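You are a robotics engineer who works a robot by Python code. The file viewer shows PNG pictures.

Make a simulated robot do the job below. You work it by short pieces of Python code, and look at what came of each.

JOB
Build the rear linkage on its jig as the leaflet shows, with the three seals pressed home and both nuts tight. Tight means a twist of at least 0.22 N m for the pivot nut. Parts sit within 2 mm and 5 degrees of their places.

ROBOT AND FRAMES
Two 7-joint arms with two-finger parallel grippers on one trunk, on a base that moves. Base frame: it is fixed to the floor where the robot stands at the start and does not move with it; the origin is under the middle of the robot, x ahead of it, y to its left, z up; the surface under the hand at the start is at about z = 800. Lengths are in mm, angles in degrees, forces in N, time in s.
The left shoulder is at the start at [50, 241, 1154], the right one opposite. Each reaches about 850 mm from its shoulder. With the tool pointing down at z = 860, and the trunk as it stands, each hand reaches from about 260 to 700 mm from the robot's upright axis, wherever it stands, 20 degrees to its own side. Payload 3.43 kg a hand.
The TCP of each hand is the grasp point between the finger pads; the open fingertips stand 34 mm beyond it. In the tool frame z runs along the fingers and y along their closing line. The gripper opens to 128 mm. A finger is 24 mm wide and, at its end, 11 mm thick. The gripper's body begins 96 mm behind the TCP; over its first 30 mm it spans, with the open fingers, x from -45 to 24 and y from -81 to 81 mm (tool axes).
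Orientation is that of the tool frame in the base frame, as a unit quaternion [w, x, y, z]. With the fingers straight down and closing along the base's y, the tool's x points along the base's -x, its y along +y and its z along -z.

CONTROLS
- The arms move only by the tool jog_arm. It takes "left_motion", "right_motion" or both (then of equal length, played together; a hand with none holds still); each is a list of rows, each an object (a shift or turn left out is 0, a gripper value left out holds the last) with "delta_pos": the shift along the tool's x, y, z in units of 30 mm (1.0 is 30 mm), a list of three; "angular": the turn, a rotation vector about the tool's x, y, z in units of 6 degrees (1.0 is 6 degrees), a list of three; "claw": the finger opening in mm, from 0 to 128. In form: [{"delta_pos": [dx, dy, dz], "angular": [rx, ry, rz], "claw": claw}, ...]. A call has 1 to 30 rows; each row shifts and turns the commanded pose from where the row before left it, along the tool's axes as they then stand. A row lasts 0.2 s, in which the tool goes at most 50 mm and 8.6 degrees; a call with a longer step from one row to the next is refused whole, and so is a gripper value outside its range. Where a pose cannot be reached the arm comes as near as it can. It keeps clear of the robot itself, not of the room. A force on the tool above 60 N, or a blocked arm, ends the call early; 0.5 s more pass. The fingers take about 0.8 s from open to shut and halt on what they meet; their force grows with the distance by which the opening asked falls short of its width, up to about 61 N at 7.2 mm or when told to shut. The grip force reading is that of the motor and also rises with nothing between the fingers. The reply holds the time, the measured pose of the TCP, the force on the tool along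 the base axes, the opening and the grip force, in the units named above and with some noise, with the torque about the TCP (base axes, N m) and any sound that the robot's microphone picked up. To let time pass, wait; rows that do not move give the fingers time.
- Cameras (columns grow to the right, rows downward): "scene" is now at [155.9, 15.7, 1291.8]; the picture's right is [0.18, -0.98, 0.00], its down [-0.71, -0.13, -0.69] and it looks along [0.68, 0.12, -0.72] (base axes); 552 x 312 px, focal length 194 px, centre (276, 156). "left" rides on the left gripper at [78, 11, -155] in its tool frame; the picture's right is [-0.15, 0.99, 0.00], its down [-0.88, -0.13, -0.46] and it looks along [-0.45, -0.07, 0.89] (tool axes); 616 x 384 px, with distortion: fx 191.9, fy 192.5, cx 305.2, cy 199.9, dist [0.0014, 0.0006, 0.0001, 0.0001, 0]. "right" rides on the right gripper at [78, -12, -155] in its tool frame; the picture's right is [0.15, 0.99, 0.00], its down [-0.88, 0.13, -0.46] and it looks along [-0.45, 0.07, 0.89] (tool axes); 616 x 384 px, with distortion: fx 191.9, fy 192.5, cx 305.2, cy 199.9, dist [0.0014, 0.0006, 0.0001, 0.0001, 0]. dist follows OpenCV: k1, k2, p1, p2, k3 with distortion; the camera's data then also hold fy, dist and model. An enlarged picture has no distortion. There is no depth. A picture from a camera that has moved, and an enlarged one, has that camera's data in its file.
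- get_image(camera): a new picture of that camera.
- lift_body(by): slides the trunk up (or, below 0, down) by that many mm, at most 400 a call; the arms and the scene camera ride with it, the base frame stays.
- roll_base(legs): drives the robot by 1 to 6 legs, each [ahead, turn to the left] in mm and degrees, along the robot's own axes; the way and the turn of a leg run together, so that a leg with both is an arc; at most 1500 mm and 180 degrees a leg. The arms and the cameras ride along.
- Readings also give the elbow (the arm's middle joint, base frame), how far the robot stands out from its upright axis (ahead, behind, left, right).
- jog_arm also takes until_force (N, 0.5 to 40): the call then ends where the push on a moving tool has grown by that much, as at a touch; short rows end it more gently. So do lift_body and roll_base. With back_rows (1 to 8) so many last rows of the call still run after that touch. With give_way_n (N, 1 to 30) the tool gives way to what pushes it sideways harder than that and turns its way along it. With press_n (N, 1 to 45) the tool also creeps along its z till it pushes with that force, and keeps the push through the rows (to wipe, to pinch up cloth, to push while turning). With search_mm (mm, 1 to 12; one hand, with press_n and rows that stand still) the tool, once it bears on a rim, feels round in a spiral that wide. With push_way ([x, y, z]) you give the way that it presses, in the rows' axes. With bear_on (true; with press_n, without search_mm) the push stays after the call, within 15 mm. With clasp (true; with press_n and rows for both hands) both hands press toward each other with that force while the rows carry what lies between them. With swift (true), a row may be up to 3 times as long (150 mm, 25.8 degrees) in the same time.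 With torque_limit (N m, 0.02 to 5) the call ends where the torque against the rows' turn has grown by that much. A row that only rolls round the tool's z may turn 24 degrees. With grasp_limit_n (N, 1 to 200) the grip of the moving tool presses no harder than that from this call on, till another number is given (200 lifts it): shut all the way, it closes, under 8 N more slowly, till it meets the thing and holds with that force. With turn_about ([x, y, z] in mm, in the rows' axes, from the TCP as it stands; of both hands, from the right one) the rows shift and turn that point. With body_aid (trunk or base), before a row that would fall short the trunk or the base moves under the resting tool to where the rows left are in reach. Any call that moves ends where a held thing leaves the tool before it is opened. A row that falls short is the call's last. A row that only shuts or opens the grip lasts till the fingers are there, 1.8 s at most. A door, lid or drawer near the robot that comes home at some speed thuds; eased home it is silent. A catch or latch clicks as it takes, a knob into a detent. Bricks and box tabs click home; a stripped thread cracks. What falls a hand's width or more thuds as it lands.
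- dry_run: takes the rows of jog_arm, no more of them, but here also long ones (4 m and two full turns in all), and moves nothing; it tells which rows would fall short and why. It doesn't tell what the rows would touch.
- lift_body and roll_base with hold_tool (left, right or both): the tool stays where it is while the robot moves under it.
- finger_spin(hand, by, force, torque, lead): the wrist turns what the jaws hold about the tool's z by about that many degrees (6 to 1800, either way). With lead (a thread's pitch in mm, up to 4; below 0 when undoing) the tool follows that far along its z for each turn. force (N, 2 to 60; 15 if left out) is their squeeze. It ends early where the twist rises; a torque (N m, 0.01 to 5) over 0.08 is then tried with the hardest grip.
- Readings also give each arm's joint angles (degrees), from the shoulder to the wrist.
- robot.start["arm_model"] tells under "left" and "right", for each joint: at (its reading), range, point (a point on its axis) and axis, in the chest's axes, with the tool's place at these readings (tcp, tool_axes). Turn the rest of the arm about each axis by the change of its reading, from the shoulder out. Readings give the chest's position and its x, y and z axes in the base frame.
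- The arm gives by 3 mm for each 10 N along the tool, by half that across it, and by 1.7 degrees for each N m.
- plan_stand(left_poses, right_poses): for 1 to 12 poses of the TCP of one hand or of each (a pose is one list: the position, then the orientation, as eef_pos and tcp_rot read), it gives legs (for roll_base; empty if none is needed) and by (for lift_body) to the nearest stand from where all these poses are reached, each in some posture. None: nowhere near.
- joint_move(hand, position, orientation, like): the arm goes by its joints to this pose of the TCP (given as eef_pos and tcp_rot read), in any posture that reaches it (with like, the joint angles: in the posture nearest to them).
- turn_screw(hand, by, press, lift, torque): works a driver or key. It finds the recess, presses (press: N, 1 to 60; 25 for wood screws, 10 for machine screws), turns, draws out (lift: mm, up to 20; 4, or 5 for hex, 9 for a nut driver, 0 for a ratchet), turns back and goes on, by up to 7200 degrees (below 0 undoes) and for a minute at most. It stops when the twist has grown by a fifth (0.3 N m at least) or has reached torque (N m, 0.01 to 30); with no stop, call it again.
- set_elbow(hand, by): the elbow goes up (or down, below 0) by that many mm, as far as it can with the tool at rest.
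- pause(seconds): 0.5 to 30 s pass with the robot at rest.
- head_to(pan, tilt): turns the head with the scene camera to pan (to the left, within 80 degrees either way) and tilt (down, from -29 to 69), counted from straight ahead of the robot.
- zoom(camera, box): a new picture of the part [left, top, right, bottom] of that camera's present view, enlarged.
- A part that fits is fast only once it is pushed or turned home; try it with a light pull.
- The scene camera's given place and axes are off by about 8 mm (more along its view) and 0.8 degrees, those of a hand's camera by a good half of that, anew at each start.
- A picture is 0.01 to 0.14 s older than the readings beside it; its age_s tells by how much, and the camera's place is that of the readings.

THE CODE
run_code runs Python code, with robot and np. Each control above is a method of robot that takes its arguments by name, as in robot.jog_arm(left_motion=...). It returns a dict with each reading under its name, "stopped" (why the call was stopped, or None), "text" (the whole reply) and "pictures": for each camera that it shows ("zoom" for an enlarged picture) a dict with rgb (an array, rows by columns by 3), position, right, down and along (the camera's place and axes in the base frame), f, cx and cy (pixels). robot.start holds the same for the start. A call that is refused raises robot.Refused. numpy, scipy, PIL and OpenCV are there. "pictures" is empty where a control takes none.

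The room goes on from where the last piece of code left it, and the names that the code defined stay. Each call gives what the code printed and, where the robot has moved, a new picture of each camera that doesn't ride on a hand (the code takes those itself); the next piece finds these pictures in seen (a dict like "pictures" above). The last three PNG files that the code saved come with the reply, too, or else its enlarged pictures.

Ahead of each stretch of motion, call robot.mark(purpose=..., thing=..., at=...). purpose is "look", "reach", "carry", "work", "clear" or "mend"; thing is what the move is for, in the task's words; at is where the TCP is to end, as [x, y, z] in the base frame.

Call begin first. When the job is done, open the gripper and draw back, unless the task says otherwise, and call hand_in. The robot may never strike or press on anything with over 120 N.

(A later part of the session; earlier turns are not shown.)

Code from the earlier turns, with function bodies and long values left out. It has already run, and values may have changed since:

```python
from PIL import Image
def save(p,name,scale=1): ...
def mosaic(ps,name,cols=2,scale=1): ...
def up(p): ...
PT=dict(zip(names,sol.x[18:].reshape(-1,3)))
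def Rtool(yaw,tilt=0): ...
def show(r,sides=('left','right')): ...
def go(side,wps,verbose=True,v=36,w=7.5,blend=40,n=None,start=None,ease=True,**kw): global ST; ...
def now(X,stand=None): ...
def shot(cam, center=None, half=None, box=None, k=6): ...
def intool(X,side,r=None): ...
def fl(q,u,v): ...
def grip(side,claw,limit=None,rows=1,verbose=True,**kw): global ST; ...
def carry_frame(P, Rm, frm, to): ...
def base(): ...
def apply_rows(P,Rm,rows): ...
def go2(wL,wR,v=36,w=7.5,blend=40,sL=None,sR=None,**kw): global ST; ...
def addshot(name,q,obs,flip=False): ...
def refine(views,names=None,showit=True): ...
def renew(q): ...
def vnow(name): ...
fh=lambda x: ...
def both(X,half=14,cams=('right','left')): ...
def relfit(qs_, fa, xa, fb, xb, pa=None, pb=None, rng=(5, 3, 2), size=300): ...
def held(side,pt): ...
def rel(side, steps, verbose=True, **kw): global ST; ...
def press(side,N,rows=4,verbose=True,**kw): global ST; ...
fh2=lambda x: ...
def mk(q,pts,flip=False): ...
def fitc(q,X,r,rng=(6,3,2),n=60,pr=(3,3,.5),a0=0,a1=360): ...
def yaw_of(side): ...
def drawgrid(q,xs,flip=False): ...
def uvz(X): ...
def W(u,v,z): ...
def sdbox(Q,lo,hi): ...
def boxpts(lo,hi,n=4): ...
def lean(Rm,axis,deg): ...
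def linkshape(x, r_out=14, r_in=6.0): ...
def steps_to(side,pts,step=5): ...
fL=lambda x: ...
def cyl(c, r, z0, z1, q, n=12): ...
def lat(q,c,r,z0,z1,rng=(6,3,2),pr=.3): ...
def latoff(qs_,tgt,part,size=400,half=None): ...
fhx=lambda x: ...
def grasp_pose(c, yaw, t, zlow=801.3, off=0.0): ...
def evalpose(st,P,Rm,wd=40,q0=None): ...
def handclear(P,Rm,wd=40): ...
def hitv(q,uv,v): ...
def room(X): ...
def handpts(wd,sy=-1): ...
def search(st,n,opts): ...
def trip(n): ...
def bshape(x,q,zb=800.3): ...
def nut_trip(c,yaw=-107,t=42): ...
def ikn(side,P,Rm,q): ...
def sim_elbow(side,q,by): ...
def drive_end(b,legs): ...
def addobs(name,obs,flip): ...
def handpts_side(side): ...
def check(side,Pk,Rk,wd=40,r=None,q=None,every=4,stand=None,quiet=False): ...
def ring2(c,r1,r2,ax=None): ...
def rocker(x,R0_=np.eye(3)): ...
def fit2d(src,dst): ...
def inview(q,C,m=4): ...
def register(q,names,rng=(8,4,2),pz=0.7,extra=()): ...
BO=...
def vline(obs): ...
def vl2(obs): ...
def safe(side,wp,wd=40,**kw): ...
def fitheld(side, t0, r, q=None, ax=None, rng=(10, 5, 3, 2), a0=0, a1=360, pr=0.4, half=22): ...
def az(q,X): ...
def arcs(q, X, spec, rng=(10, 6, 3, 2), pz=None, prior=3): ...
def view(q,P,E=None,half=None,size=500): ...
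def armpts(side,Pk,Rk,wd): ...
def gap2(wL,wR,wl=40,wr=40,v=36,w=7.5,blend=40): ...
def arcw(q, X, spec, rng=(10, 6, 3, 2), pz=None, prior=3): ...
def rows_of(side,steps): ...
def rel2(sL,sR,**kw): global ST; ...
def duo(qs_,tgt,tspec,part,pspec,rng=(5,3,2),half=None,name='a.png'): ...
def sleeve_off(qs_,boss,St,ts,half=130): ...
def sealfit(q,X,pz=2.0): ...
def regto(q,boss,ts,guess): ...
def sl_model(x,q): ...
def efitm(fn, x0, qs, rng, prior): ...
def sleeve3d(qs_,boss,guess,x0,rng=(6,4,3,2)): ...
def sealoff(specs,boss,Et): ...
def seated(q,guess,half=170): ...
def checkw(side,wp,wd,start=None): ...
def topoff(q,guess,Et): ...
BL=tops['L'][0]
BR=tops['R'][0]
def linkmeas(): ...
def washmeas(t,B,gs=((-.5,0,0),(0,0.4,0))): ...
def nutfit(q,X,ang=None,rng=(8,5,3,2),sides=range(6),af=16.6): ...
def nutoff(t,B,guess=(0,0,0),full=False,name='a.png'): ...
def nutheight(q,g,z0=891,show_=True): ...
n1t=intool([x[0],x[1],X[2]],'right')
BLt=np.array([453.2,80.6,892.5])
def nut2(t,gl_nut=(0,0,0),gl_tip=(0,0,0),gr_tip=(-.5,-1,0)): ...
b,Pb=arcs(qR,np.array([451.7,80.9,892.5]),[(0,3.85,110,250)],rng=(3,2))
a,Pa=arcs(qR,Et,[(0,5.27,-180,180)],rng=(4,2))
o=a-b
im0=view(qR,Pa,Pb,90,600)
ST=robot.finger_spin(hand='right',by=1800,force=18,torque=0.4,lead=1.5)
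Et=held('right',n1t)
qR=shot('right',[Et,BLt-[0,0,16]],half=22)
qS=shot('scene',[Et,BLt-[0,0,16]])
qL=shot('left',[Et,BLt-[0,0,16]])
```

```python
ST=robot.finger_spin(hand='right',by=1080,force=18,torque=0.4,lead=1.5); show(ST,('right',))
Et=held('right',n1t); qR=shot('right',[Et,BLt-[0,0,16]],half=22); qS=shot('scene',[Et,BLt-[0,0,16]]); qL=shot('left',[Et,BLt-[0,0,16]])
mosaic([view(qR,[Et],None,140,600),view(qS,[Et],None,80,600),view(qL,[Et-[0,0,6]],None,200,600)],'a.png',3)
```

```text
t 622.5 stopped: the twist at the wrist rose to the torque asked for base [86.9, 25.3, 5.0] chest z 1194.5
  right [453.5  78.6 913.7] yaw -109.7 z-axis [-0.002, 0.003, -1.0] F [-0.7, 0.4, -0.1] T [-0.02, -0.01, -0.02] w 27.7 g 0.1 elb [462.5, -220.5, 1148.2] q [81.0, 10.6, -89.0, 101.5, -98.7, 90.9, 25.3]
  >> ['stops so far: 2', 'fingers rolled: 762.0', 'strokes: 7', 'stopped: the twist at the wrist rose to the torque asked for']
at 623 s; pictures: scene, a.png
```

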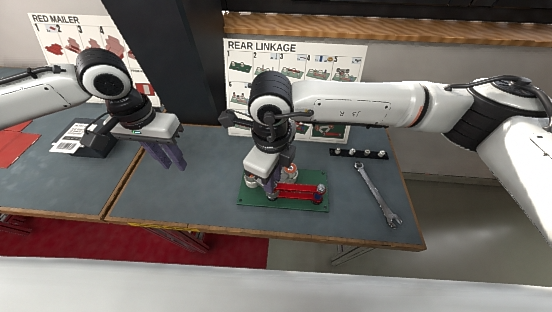

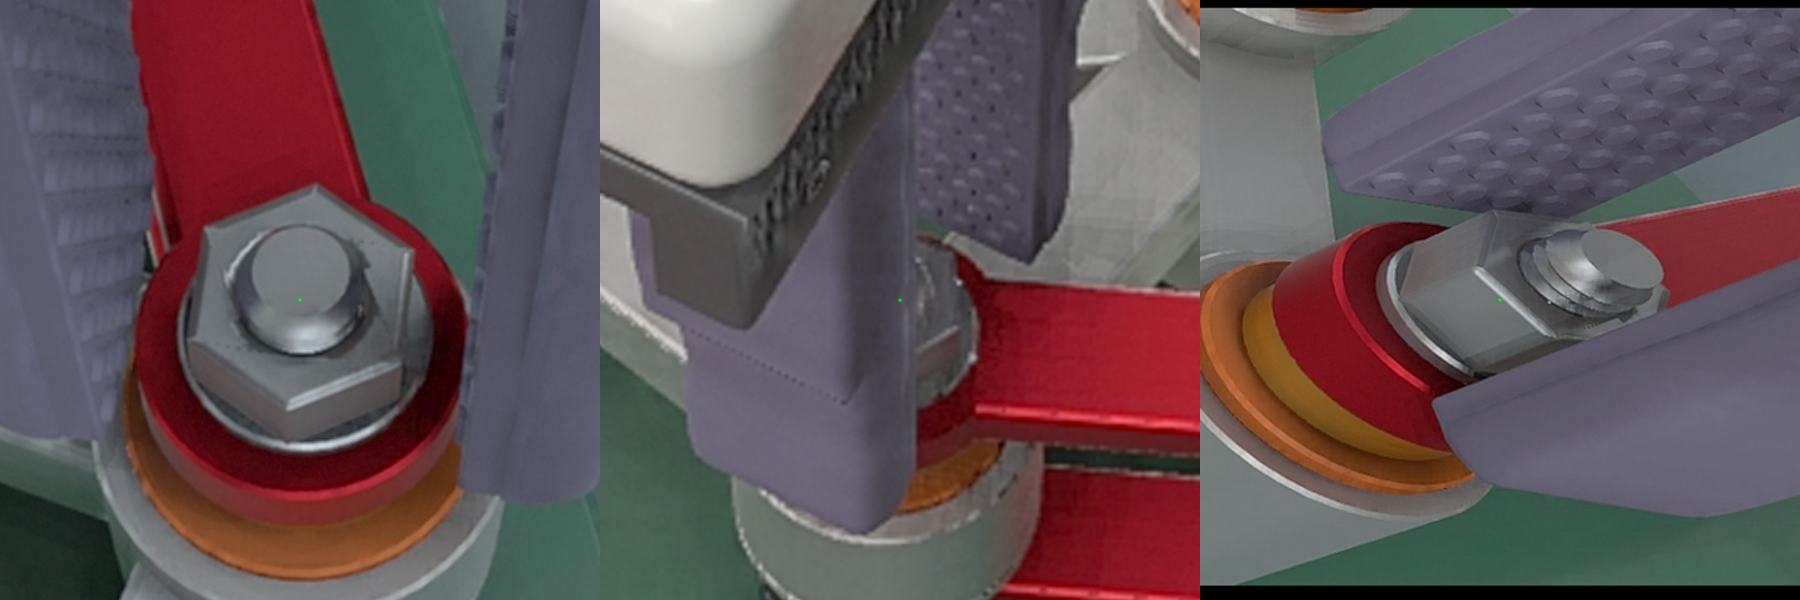

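```python
wp=[([454,78,950],None,None,22),([468,-140,965],Rtool(215),None),([470,-280,945],Rtool(185),None)]
rows,Pk,Rk=checkw('right',wp,28); print(np.round(Pk[:4]))
robot.mark(purpose='clear',thing='pivot nut',at=[470,-280,945])
go('right',wp)
qS=shot('scene',[BO['A'],BO['B'],BO['C'],BR,BL,BR-[0,0,90]],half=20); save(qS,'a.png',2)
qL=shot('left',[BO['A'],BO['B'],BO['C'],BO['A']-[0,0,50],BL],half=30); Image.fromarray(up(qL)).save('b.png')
qR=shot('right',[BR,BR-[0,0,80]],half=22); Image.fromarray(up(qR)).save('c.png')
```

```text
near: {} q [ 80.  78. -81. 124. -93.  90.  46.]
  dry: every row is in reach 14
[[454.  78. 924.]
 [454.  76. 944.]
 [456.  48. 952.]
 [458.  15. 954.]]
t 625.8 stopped: None base [86.9, 25.3, 5.0] chest z 1194.5
  right [ 470.  -277.6  944.8] yaw -175.0 z-axis [0.002, 0.0, -1.0] F [0.6, 0.0, -0.2] T [-0.04, 0.0, 0.02] w 27.7 g 0.1 elb [269.2, -499.0, 1179.5] q [77.0, 77.6, -78.8, 124.3, -93.2, 90.3, 46.2]
  >> ["right joints allow a turn about the tool's z of: [120.0, -210.0]", 'stops so far: 2']
   err [ 0.   2.4 -0.2] [ 0.   -0.11  0.04]
at 626 s; pictures: scene, a.png, b.png, c.png
```

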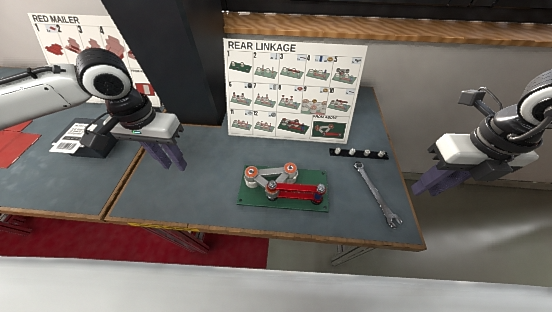

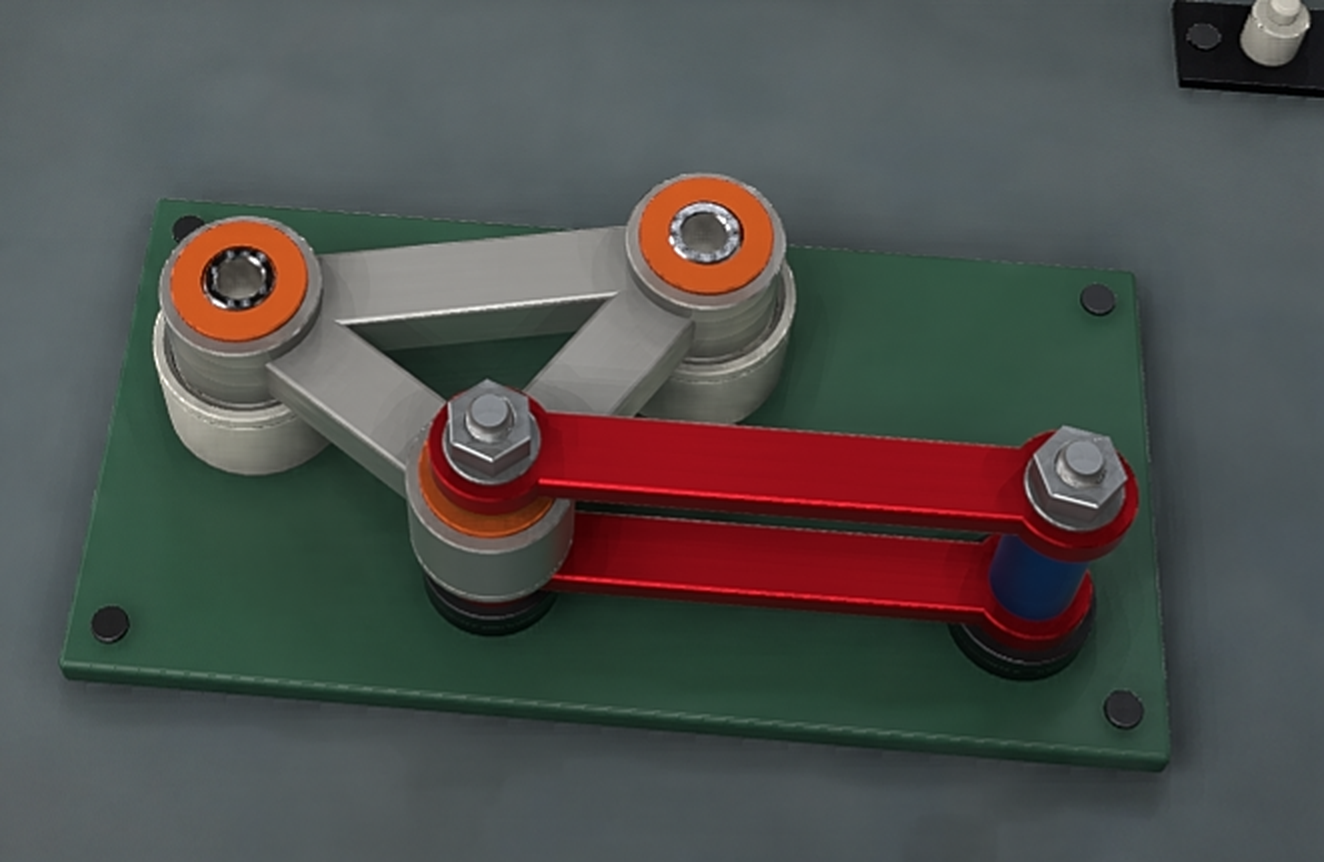

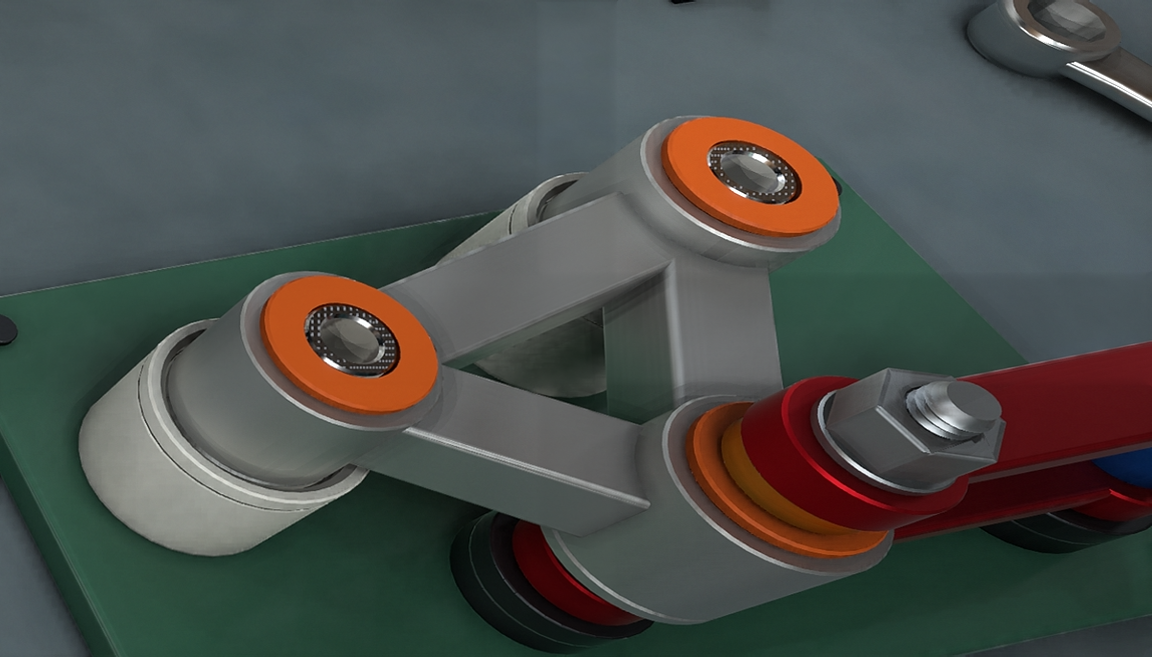

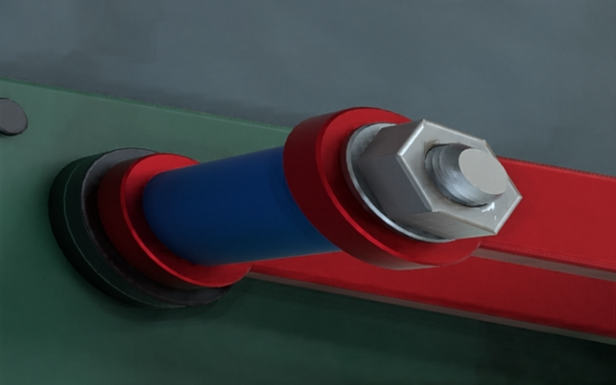

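```python
qS=shot('scene',[PT['scFR'],PT['scFL'],PT['scRR'],PT['scRL'],BO['A'],BO['C'],BL,BR],half=10)
sh=[]
for k in ('scFR','scFL','scRR'):
    c,_=arcs(qS,PT[k],[(0,4.6,-180,180)],rng=(5,3,2)); sh.append(c-PT[k])
sh=np.mean(sh,0); print('shift',sh)
for k,ref in (('A',PT['nestL']),('C',PT['nestR'])):
    c,_=arcs(qS,BO[k]+sh,[(0,18.8,-90,90),(2.8,15.8,100,260),(2.8,8.7,-180,180)],rng=(5,3,2)); print(k,'off nest',(c-sh-ref)[:2])
for k,B,ref in (('L',BL,PT['hexL']),('R',BR,PT['hexR'])):
    c,_=arcs(qS,np.array([B[0],B[1],892.5])+sh,[(0,3.85,-180,180)],rng=(5,3,2)); print(k,'tip off socket',(c-sh-ref)[:2])
z=robot.zoom(camera='scene',box=[100,80,440,272])['pictures']['zoom']; save(z,'a.png',2)
z=robot.zoom(camera='scene',box=[276,108,354,146])['pictures']['zoom']; save(z,'b.png',2)
print(ST['left_width'],ST['right_width'],ST['left_wrist_force'],ST['right_wrist_force'])
```

```text
scene az 152 [437.77 -68.99 810.8 ] n 72 med 0.23
scene az -148 [426.82 168.5  810.93] n 68 med 0.31
scene az 162 [547.53 -63.88 810.64] n 72 med 0.24
shift [-0.59  0.06  0.  ]
scene az -159 [493.45 146.18 861.67] n 134 med 0.31
A off nest [0.61 0.18]
scene az 180 [520.58  39.19 861.29] n 131 med 0.33
C off nest [0.78 0.14]
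scene az -170 [452.82  80.89 892.5 ] n 72 med 0.50
L tip off socket [-0.12 -0.05]
scene az 160 [458.79 -44.15 892.5 ] n 72 med 0.25
R tip off socket [ 0.29 -0.08]
31.8 27.7 [-0.7, 0.8, -0.2] [0.6, 0.0, -0.2]
at 626 s; pictures: a.png, b.png
```

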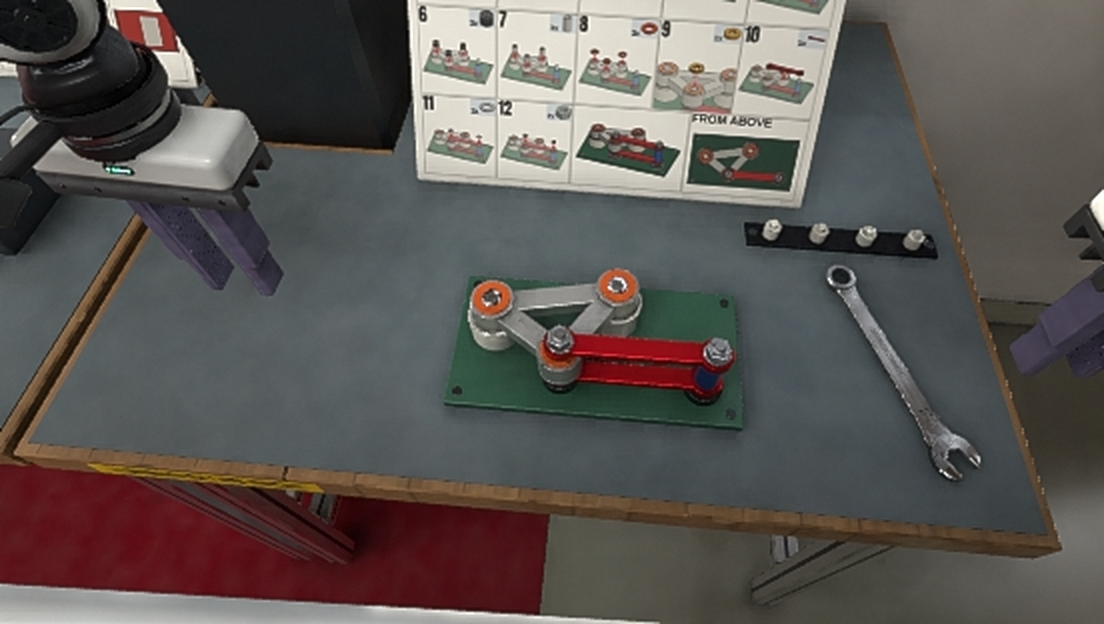

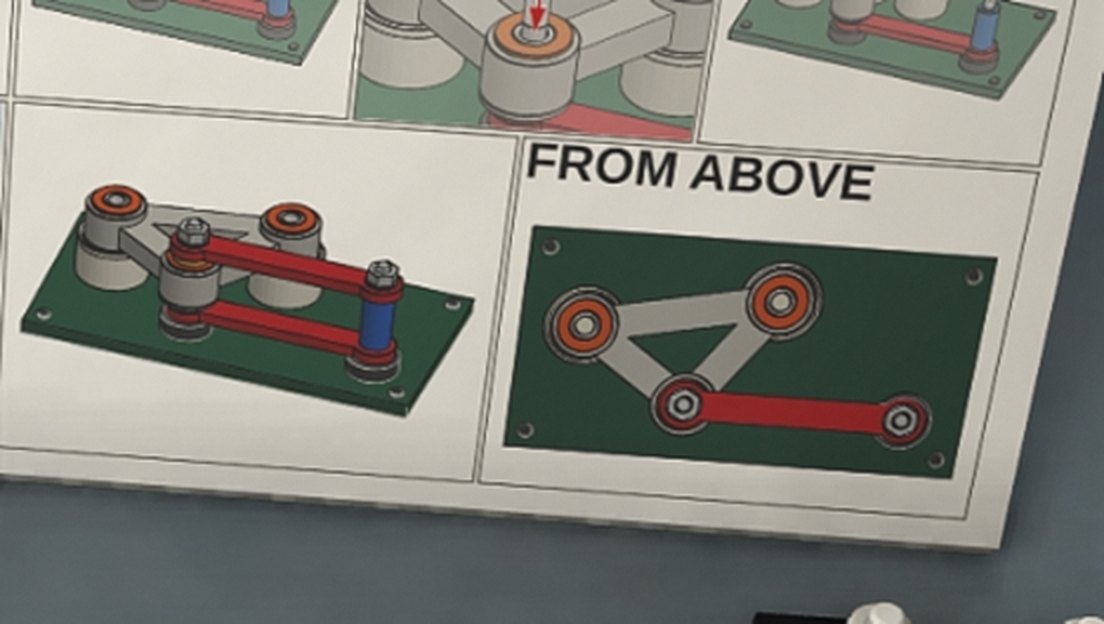

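Request:
hand_in()

```text
Handed in.
```

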